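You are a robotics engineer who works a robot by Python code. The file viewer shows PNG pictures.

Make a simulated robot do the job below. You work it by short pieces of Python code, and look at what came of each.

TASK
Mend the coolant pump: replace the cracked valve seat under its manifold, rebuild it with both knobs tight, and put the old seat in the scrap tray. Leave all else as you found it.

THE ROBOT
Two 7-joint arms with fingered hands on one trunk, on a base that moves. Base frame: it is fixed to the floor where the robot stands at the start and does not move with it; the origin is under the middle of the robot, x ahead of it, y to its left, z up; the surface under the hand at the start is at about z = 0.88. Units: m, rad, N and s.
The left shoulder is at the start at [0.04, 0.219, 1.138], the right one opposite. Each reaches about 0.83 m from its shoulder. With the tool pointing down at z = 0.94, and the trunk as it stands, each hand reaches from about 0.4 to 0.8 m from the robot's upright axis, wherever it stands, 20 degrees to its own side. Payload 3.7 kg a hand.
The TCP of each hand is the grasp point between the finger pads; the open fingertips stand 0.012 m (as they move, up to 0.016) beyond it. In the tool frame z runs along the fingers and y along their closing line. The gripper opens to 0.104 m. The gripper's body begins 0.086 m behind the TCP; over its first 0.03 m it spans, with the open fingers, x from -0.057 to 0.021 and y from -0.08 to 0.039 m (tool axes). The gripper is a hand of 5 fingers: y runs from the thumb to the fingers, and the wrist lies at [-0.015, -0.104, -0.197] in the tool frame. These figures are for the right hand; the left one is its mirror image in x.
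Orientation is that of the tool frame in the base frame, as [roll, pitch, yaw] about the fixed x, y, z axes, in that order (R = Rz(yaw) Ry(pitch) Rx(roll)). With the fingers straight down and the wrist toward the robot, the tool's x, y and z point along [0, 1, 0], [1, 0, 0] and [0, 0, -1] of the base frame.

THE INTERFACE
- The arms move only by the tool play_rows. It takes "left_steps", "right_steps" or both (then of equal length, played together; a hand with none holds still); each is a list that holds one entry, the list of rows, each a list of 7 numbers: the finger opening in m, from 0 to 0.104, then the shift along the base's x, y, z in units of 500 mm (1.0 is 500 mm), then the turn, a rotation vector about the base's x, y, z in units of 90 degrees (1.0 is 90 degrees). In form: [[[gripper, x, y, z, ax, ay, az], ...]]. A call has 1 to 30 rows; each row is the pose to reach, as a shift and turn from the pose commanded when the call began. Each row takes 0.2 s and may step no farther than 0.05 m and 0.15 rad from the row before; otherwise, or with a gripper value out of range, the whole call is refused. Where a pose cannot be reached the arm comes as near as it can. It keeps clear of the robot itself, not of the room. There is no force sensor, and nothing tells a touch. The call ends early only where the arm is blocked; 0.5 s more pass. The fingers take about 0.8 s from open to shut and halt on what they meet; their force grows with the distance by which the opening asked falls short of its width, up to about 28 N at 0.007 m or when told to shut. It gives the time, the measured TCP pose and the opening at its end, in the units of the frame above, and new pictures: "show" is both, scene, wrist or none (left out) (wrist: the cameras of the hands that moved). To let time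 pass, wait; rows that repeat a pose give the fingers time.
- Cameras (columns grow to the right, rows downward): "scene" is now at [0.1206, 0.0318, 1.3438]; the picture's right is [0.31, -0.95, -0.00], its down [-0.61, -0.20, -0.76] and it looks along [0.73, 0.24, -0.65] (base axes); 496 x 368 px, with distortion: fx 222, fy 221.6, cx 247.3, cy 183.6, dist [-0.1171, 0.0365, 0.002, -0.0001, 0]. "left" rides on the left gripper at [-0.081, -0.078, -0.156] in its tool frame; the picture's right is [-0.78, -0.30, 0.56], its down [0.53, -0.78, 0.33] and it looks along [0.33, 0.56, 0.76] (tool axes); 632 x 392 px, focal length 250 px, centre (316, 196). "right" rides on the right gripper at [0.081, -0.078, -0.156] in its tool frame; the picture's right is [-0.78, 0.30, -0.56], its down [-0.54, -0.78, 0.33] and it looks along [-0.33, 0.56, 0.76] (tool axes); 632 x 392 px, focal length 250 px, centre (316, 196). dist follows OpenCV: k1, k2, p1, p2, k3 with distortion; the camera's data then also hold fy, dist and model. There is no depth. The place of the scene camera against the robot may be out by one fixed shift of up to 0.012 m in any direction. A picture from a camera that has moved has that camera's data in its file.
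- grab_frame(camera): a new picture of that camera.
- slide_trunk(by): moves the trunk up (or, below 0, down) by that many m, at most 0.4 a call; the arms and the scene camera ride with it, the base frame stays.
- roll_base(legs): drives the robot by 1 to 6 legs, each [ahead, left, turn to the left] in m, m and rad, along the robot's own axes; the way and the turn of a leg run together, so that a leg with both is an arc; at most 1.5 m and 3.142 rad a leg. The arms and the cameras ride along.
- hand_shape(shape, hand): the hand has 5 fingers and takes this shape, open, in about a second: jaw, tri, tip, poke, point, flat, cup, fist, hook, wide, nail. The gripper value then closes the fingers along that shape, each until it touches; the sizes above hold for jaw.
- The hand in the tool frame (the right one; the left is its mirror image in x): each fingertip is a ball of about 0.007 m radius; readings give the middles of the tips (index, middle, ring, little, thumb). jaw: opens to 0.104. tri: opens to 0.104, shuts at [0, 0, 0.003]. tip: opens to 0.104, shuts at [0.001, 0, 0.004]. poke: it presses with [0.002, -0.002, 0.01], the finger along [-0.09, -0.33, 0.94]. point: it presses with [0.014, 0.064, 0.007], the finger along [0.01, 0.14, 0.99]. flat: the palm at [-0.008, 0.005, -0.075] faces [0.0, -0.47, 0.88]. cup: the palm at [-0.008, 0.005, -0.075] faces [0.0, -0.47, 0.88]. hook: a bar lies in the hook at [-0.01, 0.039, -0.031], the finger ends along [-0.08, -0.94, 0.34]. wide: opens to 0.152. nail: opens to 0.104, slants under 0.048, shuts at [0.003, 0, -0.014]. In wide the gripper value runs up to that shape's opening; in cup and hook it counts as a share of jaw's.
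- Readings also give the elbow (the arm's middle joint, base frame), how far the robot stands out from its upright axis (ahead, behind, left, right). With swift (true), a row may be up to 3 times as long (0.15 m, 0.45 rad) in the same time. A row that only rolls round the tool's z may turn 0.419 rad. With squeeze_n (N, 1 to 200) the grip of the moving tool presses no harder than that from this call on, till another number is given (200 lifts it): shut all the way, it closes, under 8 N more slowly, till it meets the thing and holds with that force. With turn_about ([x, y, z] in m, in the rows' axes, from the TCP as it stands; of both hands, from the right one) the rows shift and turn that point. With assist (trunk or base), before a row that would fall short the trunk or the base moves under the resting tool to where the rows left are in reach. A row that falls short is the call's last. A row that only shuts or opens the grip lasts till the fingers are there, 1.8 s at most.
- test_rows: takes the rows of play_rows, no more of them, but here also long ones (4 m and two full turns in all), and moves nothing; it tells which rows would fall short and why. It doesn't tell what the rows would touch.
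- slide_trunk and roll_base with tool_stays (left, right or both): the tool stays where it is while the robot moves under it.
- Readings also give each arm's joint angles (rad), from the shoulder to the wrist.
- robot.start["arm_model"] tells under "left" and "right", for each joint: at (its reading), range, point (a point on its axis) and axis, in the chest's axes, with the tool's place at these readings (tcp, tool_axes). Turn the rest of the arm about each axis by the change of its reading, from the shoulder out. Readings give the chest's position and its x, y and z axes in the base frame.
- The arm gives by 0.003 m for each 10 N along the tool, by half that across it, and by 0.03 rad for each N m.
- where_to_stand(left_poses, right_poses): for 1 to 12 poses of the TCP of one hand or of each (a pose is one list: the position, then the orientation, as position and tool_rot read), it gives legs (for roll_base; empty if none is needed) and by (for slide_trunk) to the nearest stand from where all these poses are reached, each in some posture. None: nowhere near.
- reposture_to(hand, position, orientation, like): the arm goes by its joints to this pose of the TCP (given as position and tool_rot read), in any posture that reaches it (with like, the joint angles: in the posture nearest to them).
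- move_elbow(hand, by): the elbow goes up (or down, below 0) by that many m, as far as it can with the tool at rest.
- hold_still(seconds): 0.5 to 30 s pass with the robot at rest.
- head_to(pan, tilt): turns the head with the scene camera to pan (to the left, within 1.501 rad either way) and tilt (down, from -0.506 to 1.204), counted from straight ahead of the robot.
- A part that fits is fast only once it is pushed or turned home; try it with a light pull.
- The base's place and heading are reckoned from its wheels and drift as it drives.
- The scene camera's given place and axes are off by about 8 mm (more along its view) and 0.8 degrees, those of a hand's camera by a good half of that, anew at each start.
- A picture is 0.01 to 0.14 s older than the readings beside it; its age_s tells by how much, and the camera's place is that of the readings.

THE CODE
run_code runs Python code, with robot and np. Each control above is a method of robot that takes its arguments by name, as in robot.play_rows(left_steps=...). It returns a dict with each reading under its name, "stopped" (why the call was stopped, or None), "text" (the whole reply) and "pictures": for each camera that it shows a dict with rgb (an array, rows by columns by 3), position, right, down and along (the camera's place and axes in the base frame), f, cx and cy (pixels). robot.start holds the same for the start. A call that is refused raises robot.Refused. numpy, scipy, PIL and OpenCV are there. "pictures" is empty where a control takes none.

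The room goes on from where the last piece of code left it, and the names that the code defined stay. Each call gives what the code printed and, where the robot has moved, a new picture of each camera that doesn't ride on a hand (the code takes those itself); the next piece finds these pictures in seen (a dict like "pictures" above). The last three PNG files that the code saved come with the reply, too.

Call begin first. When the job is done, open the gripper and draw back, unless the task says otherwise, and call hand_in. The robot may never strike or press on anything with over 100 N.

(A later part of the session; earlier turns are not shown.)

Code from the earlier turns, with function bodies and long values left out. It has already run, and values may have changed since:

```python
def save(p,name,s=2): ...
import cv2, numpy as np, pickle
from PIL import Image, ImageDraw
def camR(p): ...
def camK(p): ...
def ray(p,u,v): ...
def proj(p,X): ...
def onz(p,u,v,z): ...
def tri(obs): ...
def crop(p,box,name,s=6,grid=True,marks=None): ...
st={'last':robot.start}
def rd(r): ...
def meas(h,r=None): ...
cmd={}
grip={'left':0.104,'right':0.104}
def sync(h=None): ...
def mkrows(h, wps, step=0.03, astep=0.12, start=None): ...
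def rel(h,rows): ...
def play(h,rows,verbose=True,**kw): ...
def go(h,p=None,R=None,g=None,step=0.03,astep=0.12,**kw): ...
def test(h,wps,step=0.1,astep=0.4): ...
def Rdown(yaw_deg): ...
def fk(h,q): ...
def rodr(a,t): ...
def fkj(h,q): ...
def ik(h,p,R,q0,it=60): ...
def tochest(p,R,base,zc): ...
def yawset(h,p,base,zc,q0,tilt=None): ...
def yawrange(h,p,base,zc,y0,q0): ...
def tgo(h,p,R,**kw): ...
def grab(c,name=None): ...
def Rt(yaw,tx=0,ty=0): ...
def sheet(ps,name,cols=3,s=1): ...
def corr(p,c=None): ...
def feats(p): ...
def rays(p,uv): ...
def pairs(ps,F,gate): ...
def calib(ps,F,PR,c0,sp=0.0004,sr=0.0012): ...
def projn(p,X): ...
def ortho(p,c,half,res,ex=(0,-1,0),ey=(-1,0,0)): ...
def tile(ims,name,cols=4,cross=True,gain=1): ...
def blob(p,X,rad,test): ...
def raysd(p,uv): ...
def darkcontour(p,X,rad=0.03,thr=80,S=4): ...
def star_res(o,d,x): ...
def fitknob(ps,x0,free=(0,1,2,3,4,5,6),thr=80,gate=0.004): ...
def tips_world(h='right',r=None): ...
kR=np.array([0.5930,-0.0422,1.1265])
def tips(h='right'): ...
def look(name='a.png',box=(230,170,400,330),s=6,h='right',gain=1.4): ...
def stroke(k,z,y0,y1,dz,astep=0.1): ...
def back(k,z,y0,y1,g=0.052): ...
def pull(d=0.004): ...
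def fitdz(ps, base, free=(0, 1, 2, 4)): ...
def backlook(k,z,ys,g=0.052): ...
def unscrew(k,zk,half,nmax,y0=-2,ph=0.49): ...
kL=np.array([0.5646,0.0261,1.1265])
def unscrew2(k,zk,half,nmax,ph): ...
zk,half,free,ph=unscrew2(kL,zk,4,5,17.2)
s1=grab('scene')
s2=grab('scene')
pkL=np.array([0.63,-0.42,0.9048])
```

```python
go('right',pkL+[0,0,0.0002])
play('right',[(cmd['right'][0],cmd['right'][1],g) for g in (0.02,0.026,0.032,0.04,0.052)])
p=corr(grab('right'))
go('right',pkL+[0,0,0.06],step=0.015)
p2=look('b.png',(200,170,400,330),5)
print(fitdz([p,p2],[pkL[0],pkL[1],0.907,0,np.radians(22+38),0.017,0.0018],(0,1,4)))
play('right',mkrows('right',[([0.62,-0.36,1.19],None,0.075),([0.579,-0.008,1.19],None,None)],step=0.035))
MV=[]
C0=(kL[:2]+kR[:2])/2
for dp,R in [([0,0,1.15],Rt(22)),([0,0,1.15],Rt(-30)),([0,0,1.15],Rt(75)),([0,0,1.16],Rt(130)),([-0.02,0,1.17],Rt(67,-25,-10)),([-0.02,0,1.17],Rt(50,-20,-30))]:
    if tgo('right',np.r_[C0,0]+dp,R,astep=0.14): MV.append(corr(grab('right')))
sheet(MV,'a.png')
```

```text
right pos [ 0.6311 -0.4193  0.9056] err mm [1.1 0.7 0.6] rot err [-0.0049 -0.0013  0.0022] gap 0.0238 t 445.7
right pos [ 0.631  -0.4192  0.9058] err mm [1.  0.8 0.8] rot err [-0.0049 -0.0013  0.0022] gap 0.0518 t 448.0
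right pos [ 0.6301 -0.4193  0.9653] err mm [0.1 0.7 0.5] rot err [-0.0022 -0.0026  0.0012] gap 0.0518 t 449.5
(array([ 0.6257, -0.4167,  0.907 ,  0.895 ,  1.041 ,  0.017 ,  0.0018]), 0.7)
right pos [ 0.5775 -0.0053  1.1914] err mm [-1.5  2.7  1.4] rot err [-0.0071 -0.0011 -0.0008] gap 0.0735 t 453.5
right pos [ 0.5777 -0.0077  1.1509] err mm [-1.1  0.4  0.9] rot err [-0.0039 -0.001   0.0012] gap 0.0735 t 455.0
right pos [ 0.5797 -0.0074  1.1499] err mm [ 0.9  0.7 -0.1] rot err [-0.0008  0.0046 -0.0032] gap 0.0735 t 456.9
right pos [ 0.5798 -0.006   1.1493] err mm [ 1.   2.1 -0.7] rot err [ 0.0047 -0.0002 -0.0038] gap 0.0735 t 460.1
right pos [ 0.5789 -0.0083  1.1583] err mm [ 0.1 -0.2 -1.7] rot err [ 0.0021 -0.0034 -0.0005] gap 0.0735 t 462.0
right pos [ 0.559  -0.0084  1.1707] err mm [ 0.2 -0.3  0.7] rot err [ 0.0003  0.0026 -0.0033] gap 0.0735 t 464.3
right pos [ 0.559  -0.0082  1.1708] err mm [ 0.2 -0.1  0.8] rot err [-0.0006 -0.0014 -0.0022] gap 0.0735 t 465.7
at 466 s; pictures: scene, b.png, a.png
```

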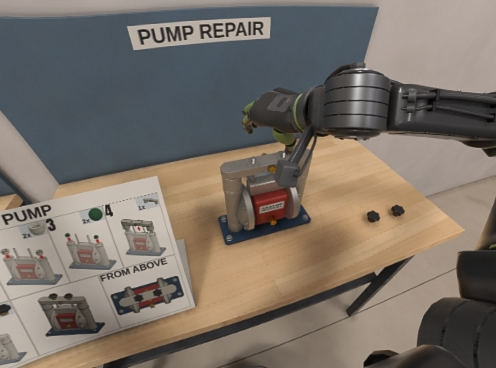

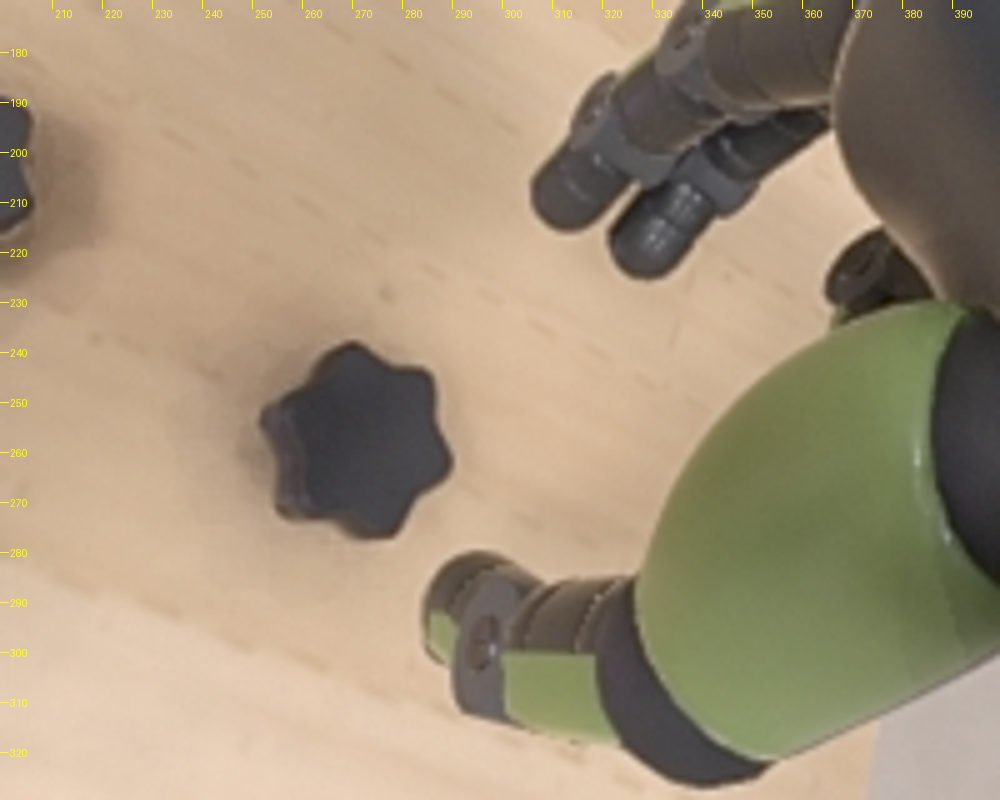

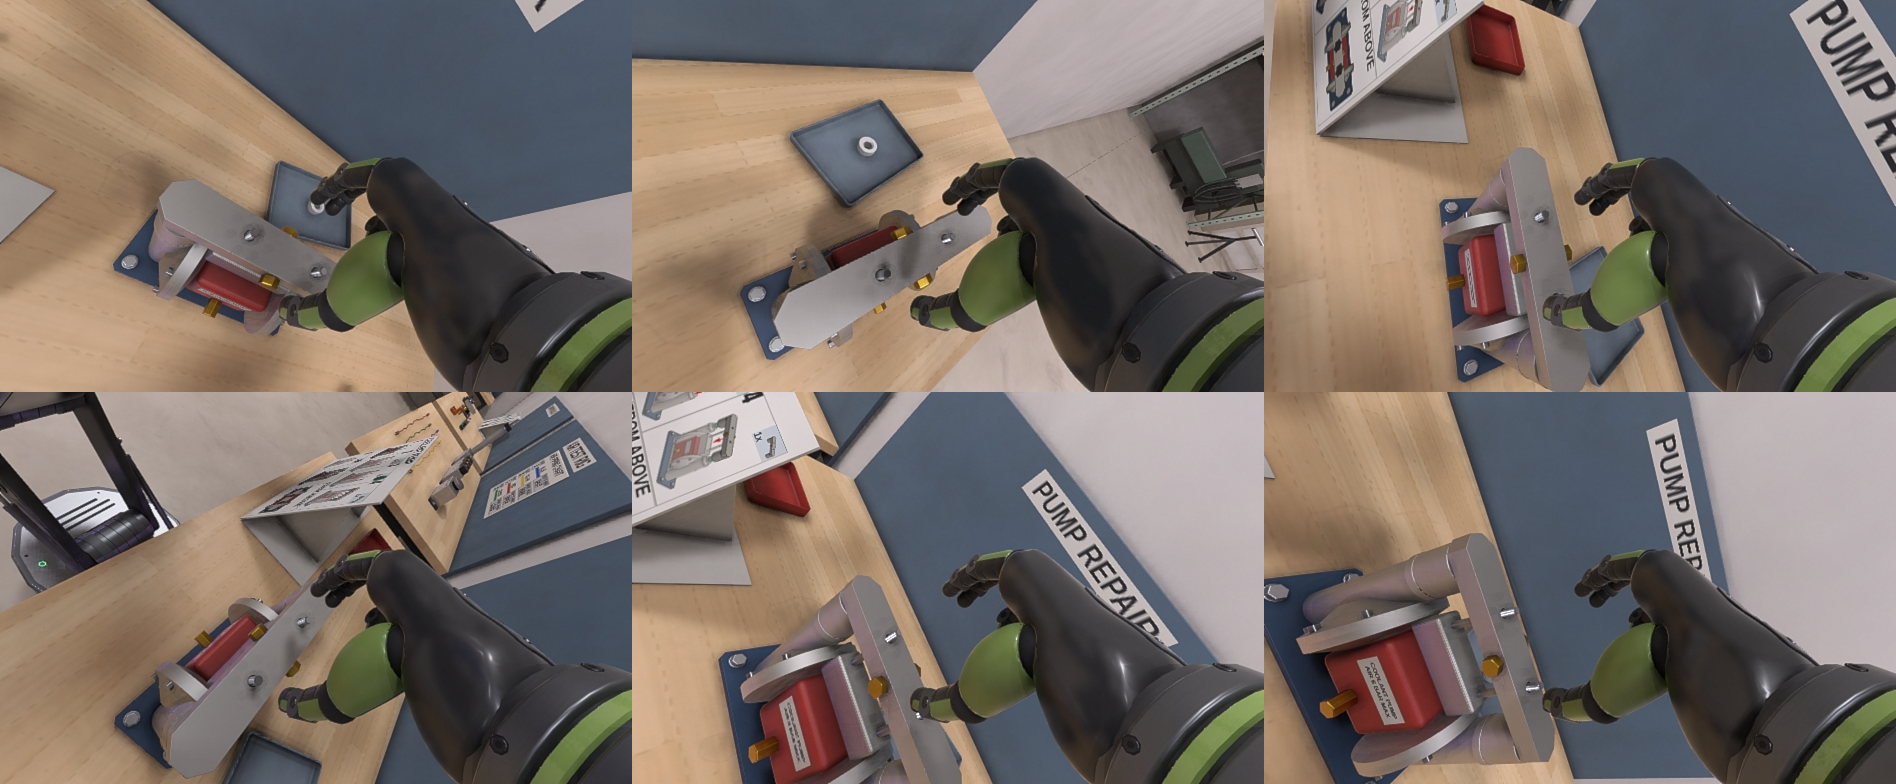

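```python
d=kL[:2]-kR[:2]; ang=np.arctan2(d[1],d[0])-np.pi/2; print(np.degrees(ang),np.linalg.norm(d),C0)
U=np.array([np.cos(ang),np.sin(ang),0]);V=np.array([-np.sin(ang),np.cos(ang),0]);Z=np.array([0,0,1.])
C3=np.r_[C0,0]
def og(p,c,half,res,ex,ey,step=0.01,lab=None):
    a=ortho(p,c,half,res,ex,ey); a=(255*(a/255.)**(1/1.3)).astype(np.uint8); im=Image.fromarray(a); dr=ImageDraw.Draw(im); hx,hy=(half,half) if np.isscalar(half) else half
    for i in np.arange(-np.floor(hx/step),np.floor(hx/step)+1):
        for j in np.arange(-np.floor(hy/step),np.floor(hy/step)+1):
            X=(i*step+hx)/res;Y=(j*step+hy)/res; dr.rectangle([X-.5,Y-.5,X+.5,Y+.5],fill=(0,255,0) if (i and j) else (255,0,255))
    return np.array(im)
tile([og(p,C3+Z*1.1035,(0.12,0.04),0.0003,-V,-U) for p in MV],'a.png',2)
tile([og(MV[i],C3+Z*1.09-U*du,(0.12,0.06),0.0003,-V,-Z) for du in (0.02,0.03,0.0) for i in (4,5)],'b.png',2)
```

```text
21.974507991472013 0.07375852493102071 [ 0.5788 -0.0081]
at 466 s; pictures: a.png, b.png
```

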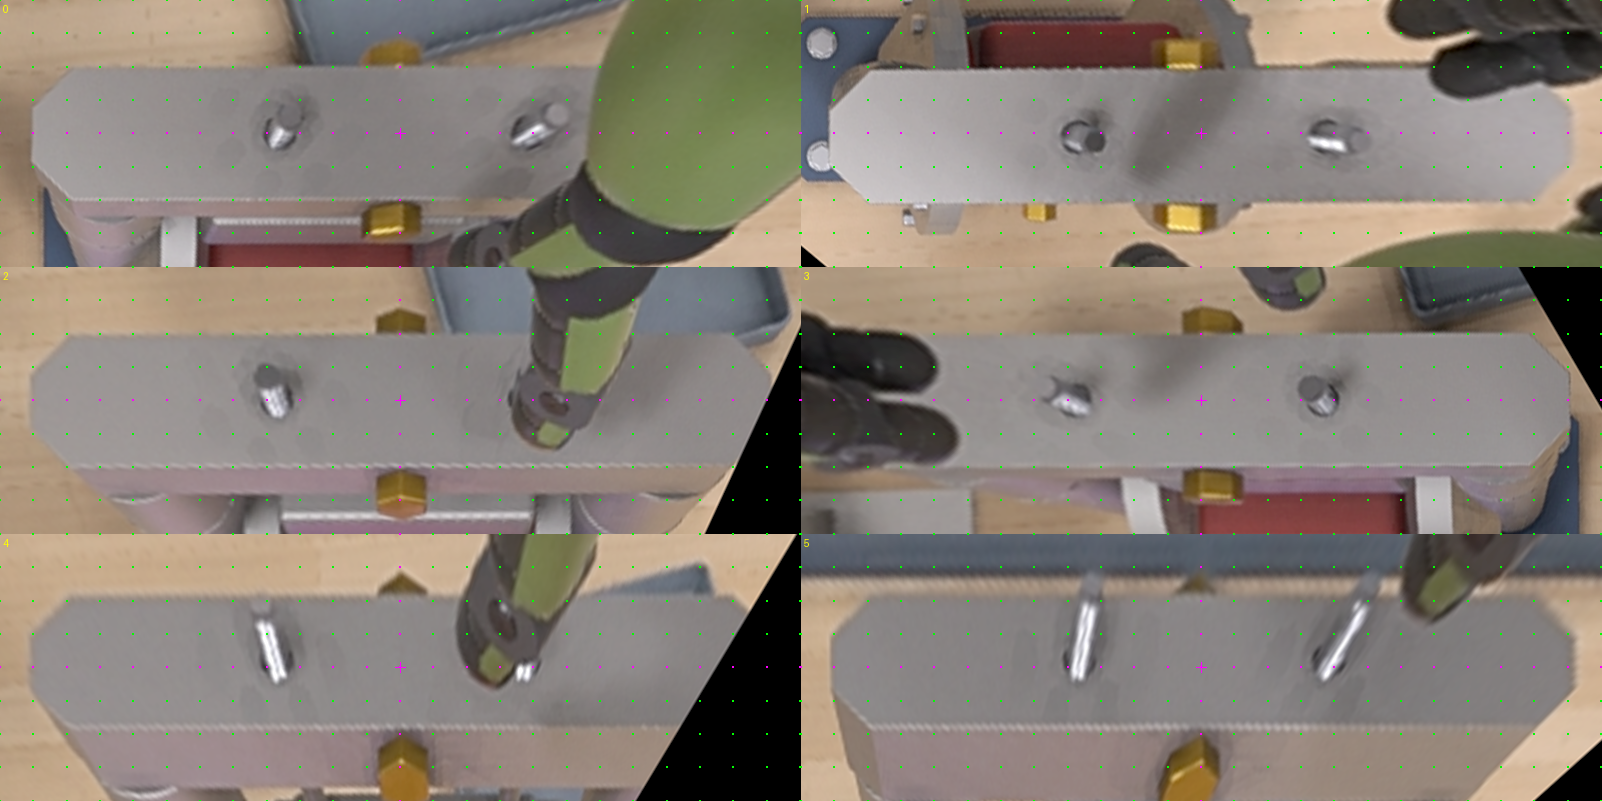

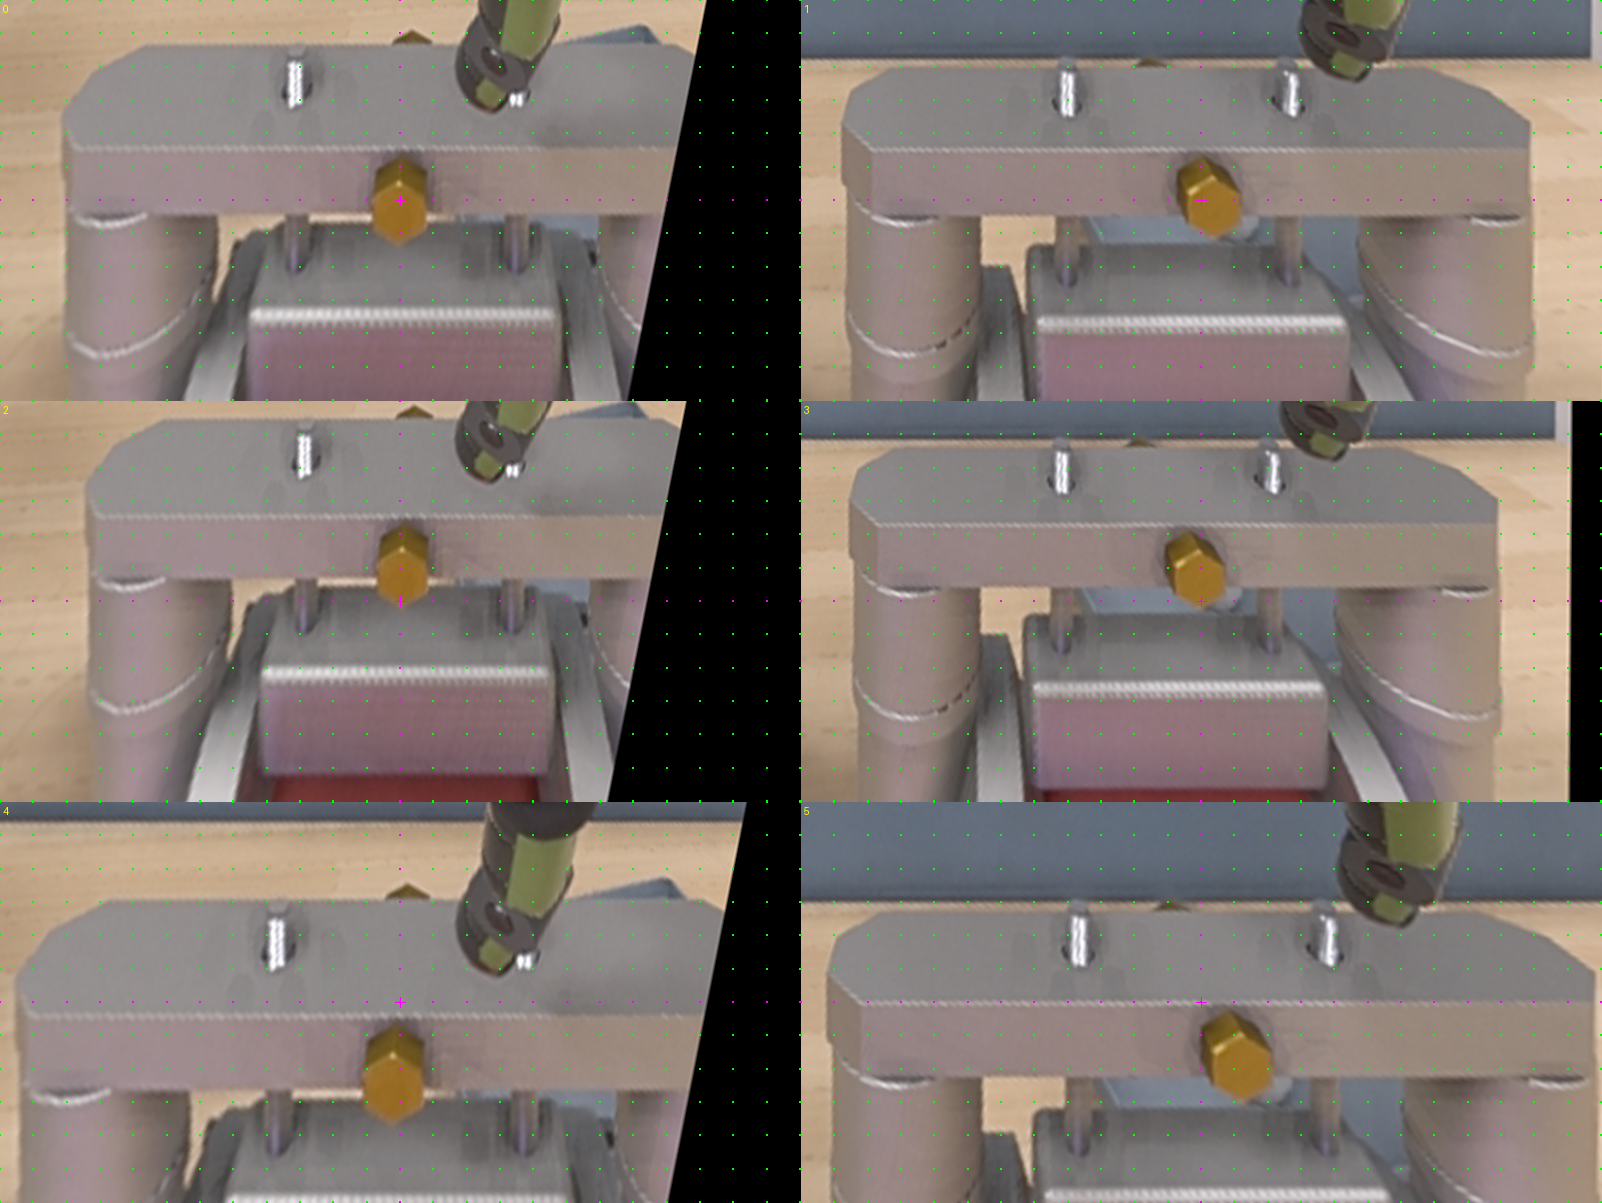

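```python
YM=22.0
go('right',C3+Z*1.17,Rdown(YM),g=0.078)
gM=C3+Z*1.0995
go('right',C3+Z*1.125,step=0.015)
go('right',gM,step=0.008)
pM0=look('a.png',(200,150,420,350),5)
play('right',[(cmd['right'][0],cmd['right'][1],g) for g in (0.066,0.058,0.05)],squeeze_n=200); print(tips())
go('right',g=0.0); print(tips())
pM1=look('b.png',(200,150,420,350),5)
```

```text
right pos [ 0.5788 -0.0078  1.1688] err mm [ 0.   0.3 -1.2] rot err [-0.0008  0.01   -0.0048] gap 0.0774 t 467.7
right pos [ 0.5781 -0.0072  1.1245] err mm [-0.7  0.9 -0.5] rot err [-0.0019  0.0074 -0.0048] gap 0.0774 t 468.7
right pos [ 0.5785 -0.0092  1.0996] err mm [-0.3 -1.1  0.1] rot err [-0.0008  0.0046 -0.0048] gap 0.0774 t 469.9
right pos [ 0.5784 -0.0092  1.1   ] err mm [-0.4 -1.1  0.5] rot err [-0.0008  0.0046 -0.0048] gap 0.0493 t 471.6
[[8.7, 34.4, 4.6], [-9.4, 34.1, 4.2], [-0.4, -33.4, 3.5]]
right pos [ 0.5783 -0.0095  1.0999] err mm [-0.5 -1.4  0.4] rot err [-0.0026  0.0039 -0.0048] gap 0.0461 t 472.5
[[8.7, 34.4, 4.6], [-10.6, 32.8, 3.9], [1.1, -32.1, 2.7]]
at 473 s; pictures: scene, a.png, b.png
```

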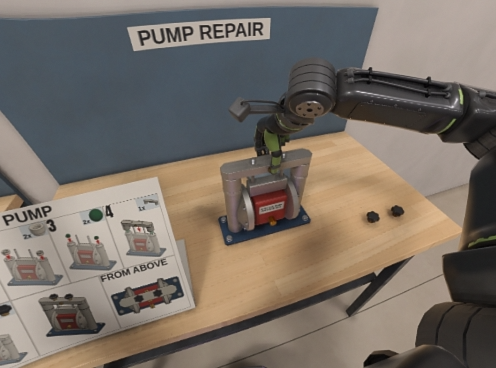

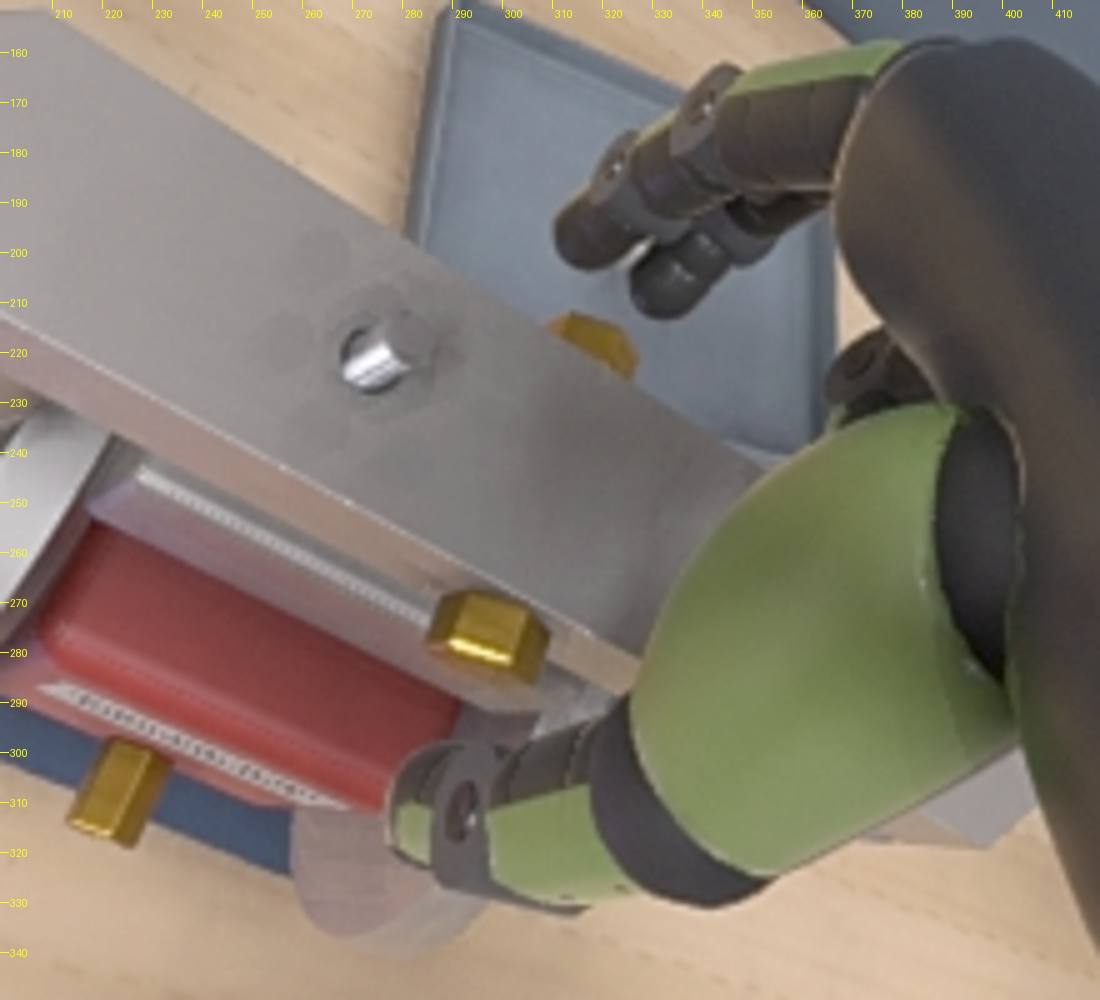

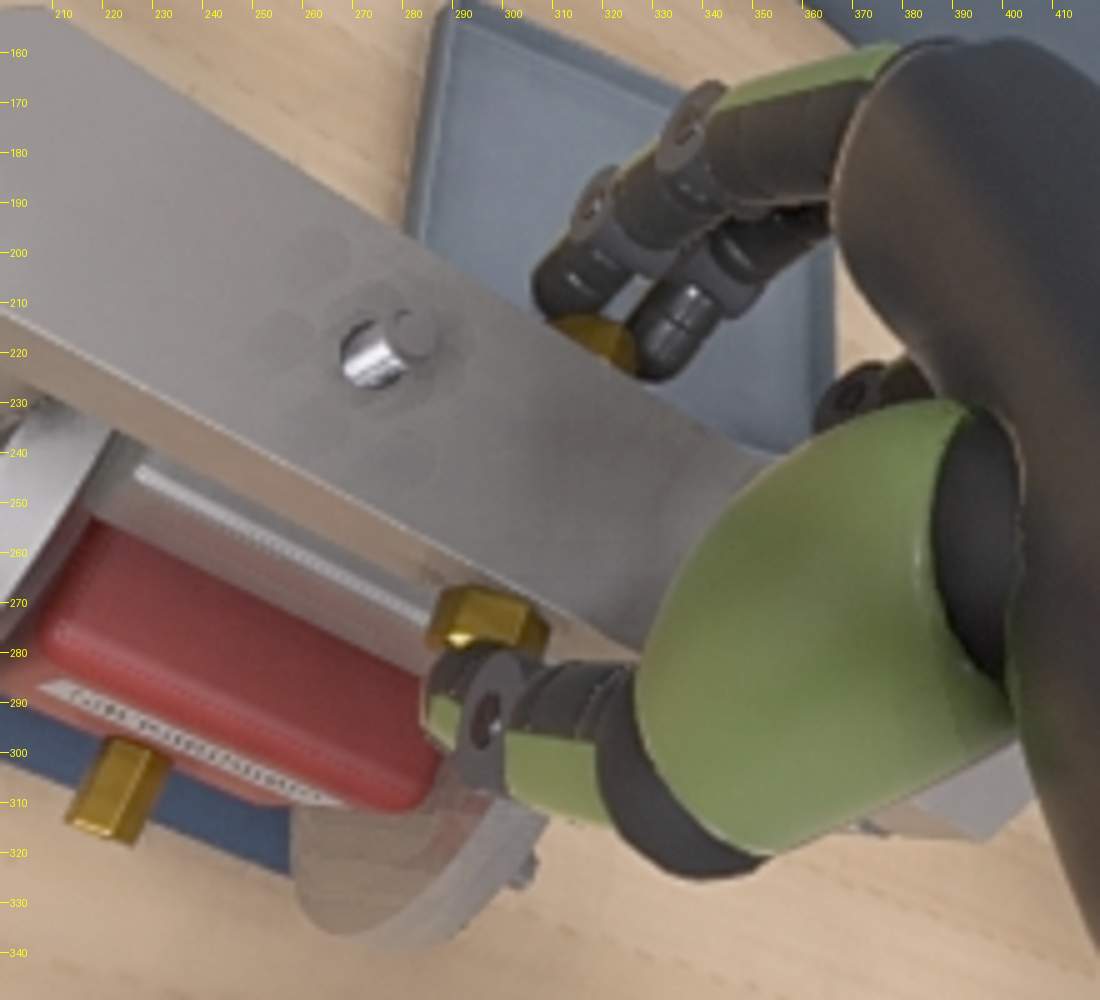

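```python
go('right',gM+Z*0.004,step=0.002); print(tips())
go('right',gM+Z*0.010,step=0.002); print(tips())
pM2=look('a.png',(200,150,420,350),5)
crop(grab('scene'),(205,110,325,230),'b.png',8)
```

```text
right pos [ 0.5783 -0.0098  1.1012] err mm [-0.5 -1.7 -2.3] rot err [-0.0054  0.0082 -0.0088] gap 0.043 t 473.2
[[10.1, 35.4, 3.5], [-9.8, 27.1, 2.6], [0.5, -32.3, 3.2]]
right pos [ 0.5794 -0.0109  1.1043] err mm [ 0.6 -2.8 -5.2] rot err [-0.0078  0.0115 -0.0098] gap 0.0431 t 474.1
[[10.1, 35.4, 3.5], [-9.8, 27.1, 2.6], [0.6, -31.4, 2.7]]
at 474 s; pictures: scene, a.png, b.png
```

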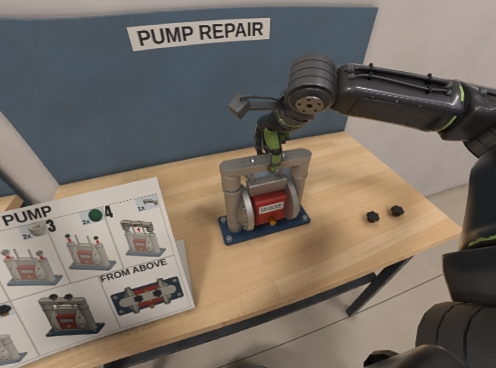

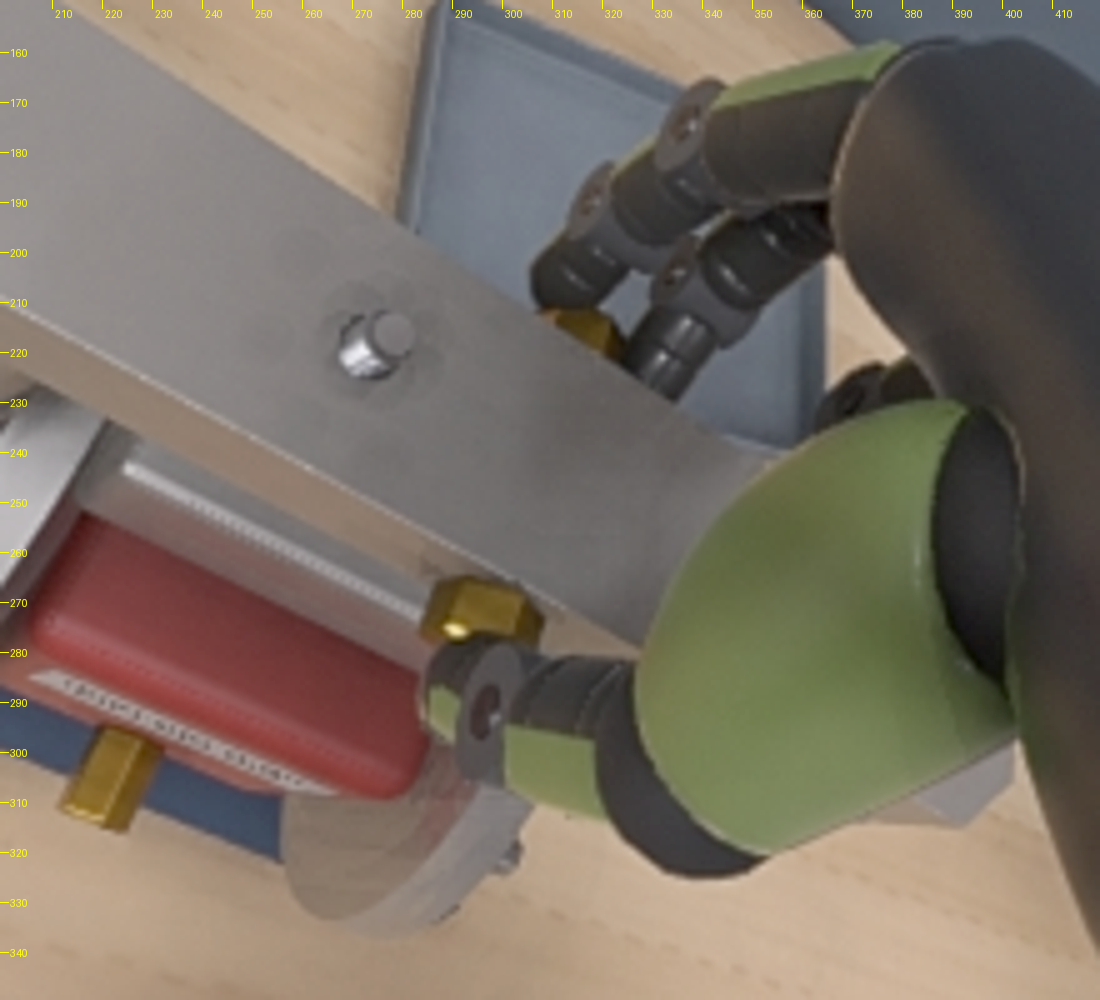

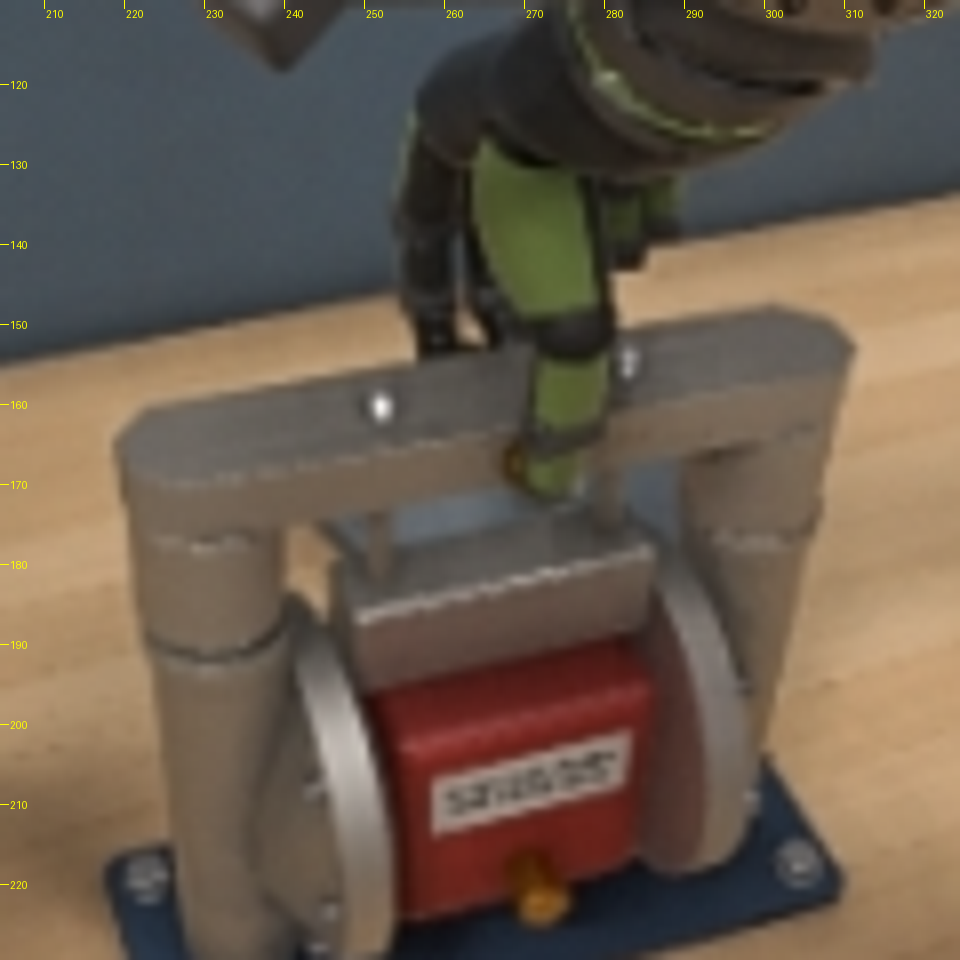

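```python
for dz in (0.008,0.006,0.004,0.002,0.0):
    go('right',gM+Z*dz,step=0.002)
print(tips())
go('right',g=0.078)
pM3=look('a.png',(200,150,420,350),5)
crop(grab('scene'),(205,110,325,230),'b.png',8)
```

```text
right pos [ 0.5792 -0.011   1.1041] err mm [ 0.4 -2.9 -3.4] rot err [-0.0093  0.0098 -0.0088] gap 0.0427 t 474.6
right pos [ 0.578  -0.0102  1.1034] err mm [-0.8 -2.1 -2.1] rot err [-0.0069  0.0065 -0.0138] gap 0.0422 t 475.1
right pos [ 0.5784 -0.0111  1.1013] err mm [-0.4 -3.  -2.2] rot err [-0.0069  0.0065 -0.0138] gap 0.0424 t 475.5
right pos [ 0.5774 -0.0087  1.1013] err mm [-1.4 -0.6 -0.2] rot err [-0.0069  0.0065 -0.0138] gap 0.0424 t 476.0
right pos [ 0.5774 -0.0088  1.101 ] err mm [-1.4 -0.7  1.5] rot err [-0.0062  0.0046 -0.0108] gap 0.0424 t 476.5
[[9.0, 34.6, 4.0], [-9.8, 27.1, 2.6], [-0.8, -31.5, 3.2]]
right pos [ 0.5801 -0.0081  1.0995] err mm [ 1.3 -0.   0. ] rot err [-0.0012  0.0056 -0.0028] gap 0.0776 t 478.0
at 478 s; pictures: scene, a.png, b.png
```

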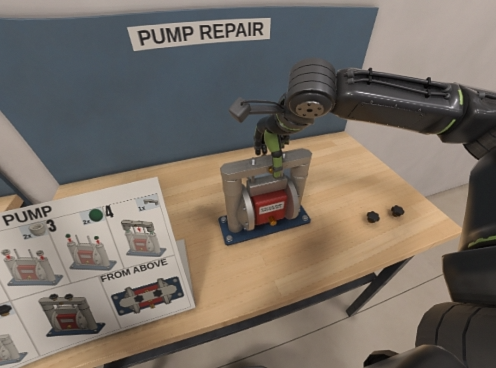

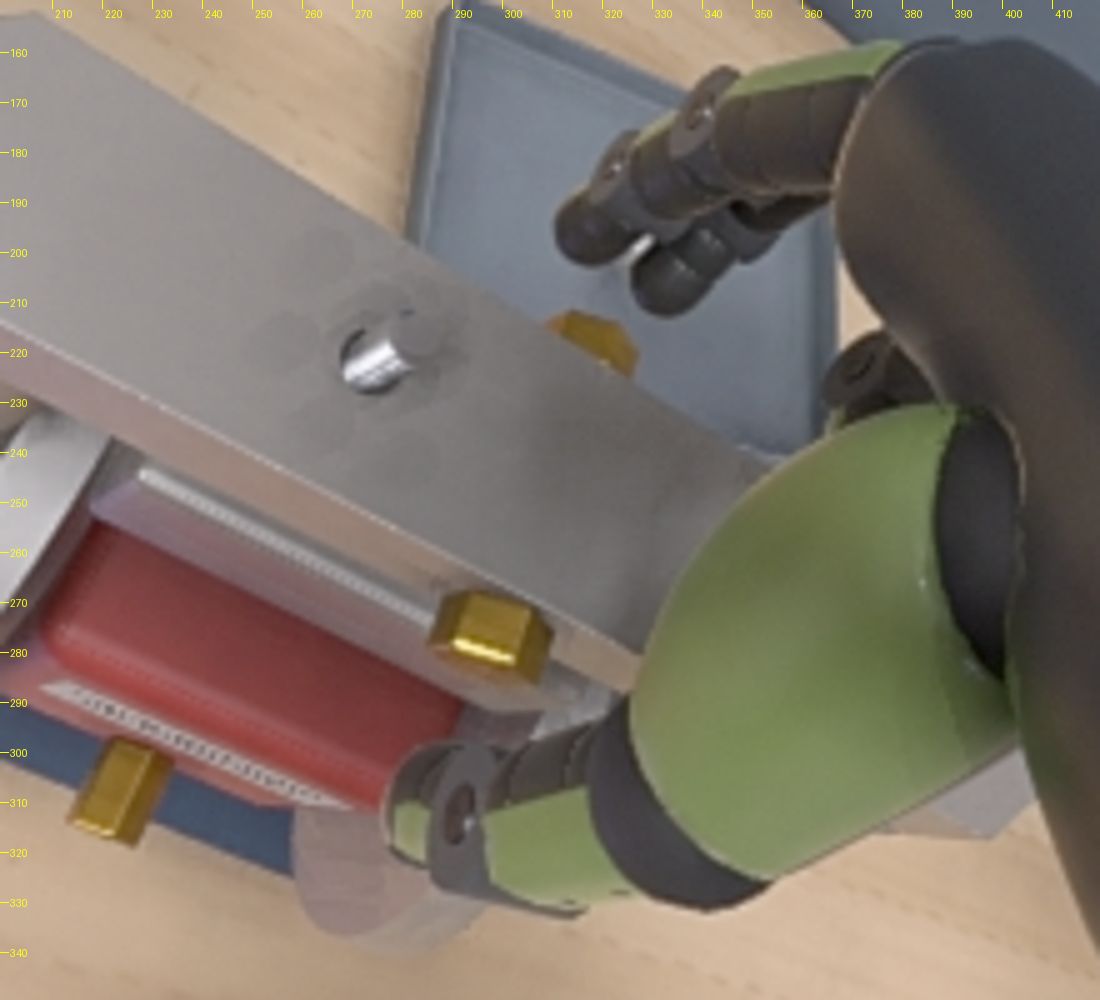

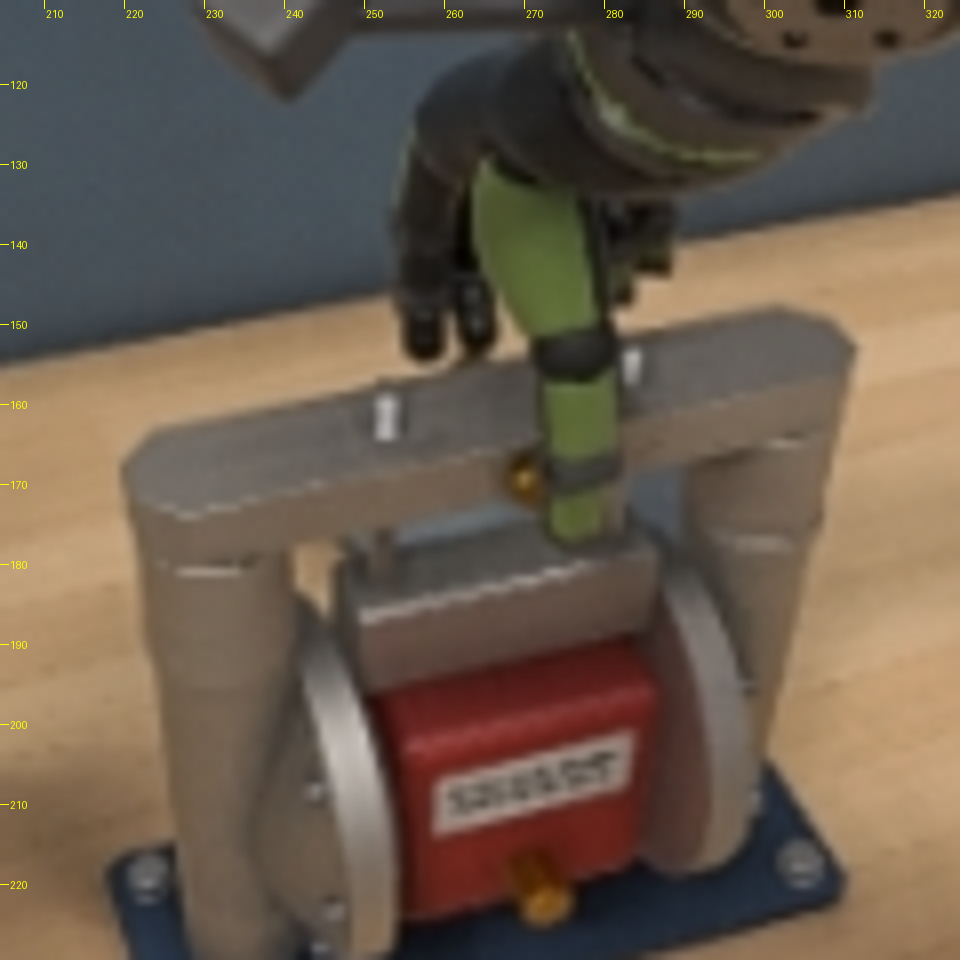

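```python
go('right',gM+Z*0.07,step=0.015)
go('right',[0.62,-0.26,1.19],Rt(22,0,20))
r=rd(robot.hand_shape(shape='tri',hand='left')); grip['left']=0.104
sync('left')
CL=[];errs=[]
views=[([0.46,0.33,1.30],Rt(22)),([0.56,0.10,1.21],Rt(22)),([0.57,0.04,1.20],Rt(60)),([0.55,0.06,1.20],Rt(22,0,-25)),([0.57,0.03,1.20],Rt(-20)),([0.55,0.03,1.20],Rt(-50)),([0.56,0.06,1.21],Rt(0,20,0)),([0.52,0.04,1.21],Rt(10,-20,0)),([0.55,0.05,1.21],Rt(0,-10,20)),([0.55,0.06,1.18],Rt(22,0,-20))]
for p,R in views:
    if tgo('left',p,R,step=0.04,astep=0.14,g=0.07):
        CL.append(grab('left')); errs.append(np.r_[meas('left')[0]-cmd['left'][0],(meas('left')[1]*cmd['left'][1].inv()).as_rotvec()]); print('   ',st['last']['left_joint angles'],st['last']['left_elbow'])
print(np.mean(errs,0))
sheet(CL,'a.png')
```

```text
right pos [ 0.5787 -0.0081  1.1704] err mm [-0.1 -0.   0.9] rot err [-0.0038  0.0067 -0.0048] gap 0.0775 t 479.4
right pos [ 0.6208 -0.2608  1.1884] err mm [ 0.8 -0.8 -1.6] rot err [-0.005   0.0016  0.0005] gap 0.0775 t 481.8
left pos [0.4596 0.3302 1.2983] err mm [-0.4  0.2 -1.7] rot err [0.0044 0.0024 0.0042] gap 0.0709 t 485.5
    [2.426, 0.4, -1.936, 1.335, 1.894, -1.283, 0.731] [0.0819, 0.3833, 1.4236]
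left pos [0.56   0.1031 1.2087] err mm [ 0.   3.1 -1.3] rot err [0.0044 0.0024 0.0042] gap 0.0709 t 487.6
    [2.164, -0.18, -1.705, 1.087, 1.614, -1.351, 1.141] [0.2217, 0.2574, 1.3773]
UNREACH left hand would fall short: row 1, 2 (row 1: the arm would meet the robot's body; short by 0.005 m and 0.052 rad; no clear posture reaches the last pose from here; it does with the base 0.0 m ahead and -0.1 to the left; it does with the tool turned by [-0.262, -0.454, 0.0] rad about the base axes; with assist the robot looks for a place from which the rows are in reach)
left fingertips at the last
left pos [0.5494 0.0624 1.1998] err mm [-0.6  2.4 -0.2] rot err [-0.003   0.0003  0.0046] gap 0.0709 t 488.8
    [2.018, 0.031, -1.567, 1.431, 1.454, -1.105, 1.529] [0.2159, 0.329, 1.342]
left pos [0.5696 0.0317 1.1999] err mm [-0.4  1.7 -0.1] rot err [-0.0009 -0.0024  0.0023] gap 0.0709 t 491.2
    [1.977, -0.216, -1.463, 0.988, 1.658, -1.192, 0.396] [0.2435, 0.2586, 1.3249]
left pos [0.5503 0.0311 1.1988] err mm [ 0.3  1.1 -1.2] rot err [-0.0054 -0.0007 -0.0001] gap 0.0709 t 492.5
    [1.943, -0.182, -1.449, 0.911, 2.005, -1.197, -0.271] [0.2472, 0.2709, 1.3194]
UNREACH left hand would fall short: row 3 (row 3: the arm would meet the robot's body; short by 0.011 m and 0.314 rad; no clear posture reaches the last pose from here; it does with the base 0.1 m ahead and 0.0 to the left; it does with the tool turned by [0.0, -0.262, 0.0] rad about the base axes; with assist the robot looks for a place from which the rows are in reach)
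left fingertips at the last pose, 
left pos [0.5198 0.0406 1.2099] err mm [-0.2  0.6 -0.1] rot err [-0.0055 -0.0035  0.0017] gap 0.0709 t 494.4
    [2.239, -0.077, -1.677, 1.634, 1.216, -1.204, 1.548] [0.1977, 0.2802, 1.3989]
left pos [0.5493 0.0509 1.2103] err mm [-0.7  0.9  0.3] rot err [-0.0021 -0.0001  0.0032] gap 0.0709 t 495.6
    [2.154, -0.234, -1.611, 1.283, 1.311, -1.339, 0.922] [0.227, 0.2406, 1.3714]
left pos [0.5488 0.0623 1.1799] err mm [-1.2  2.3 -0.1] rot err [-0.0016 -0.0012  0.0074] gap 0.0709 t 497.2
    [1.95, -0.012, -1.511, 1.415, 1.363, -1.225, 1.501] [0.2283, 0.3183, 1.3278]
[-0.0004  0.0015 -0.0005 -0.0012 -0.0003  0.0034]
at 497 s; pictures: scene, a.png
```

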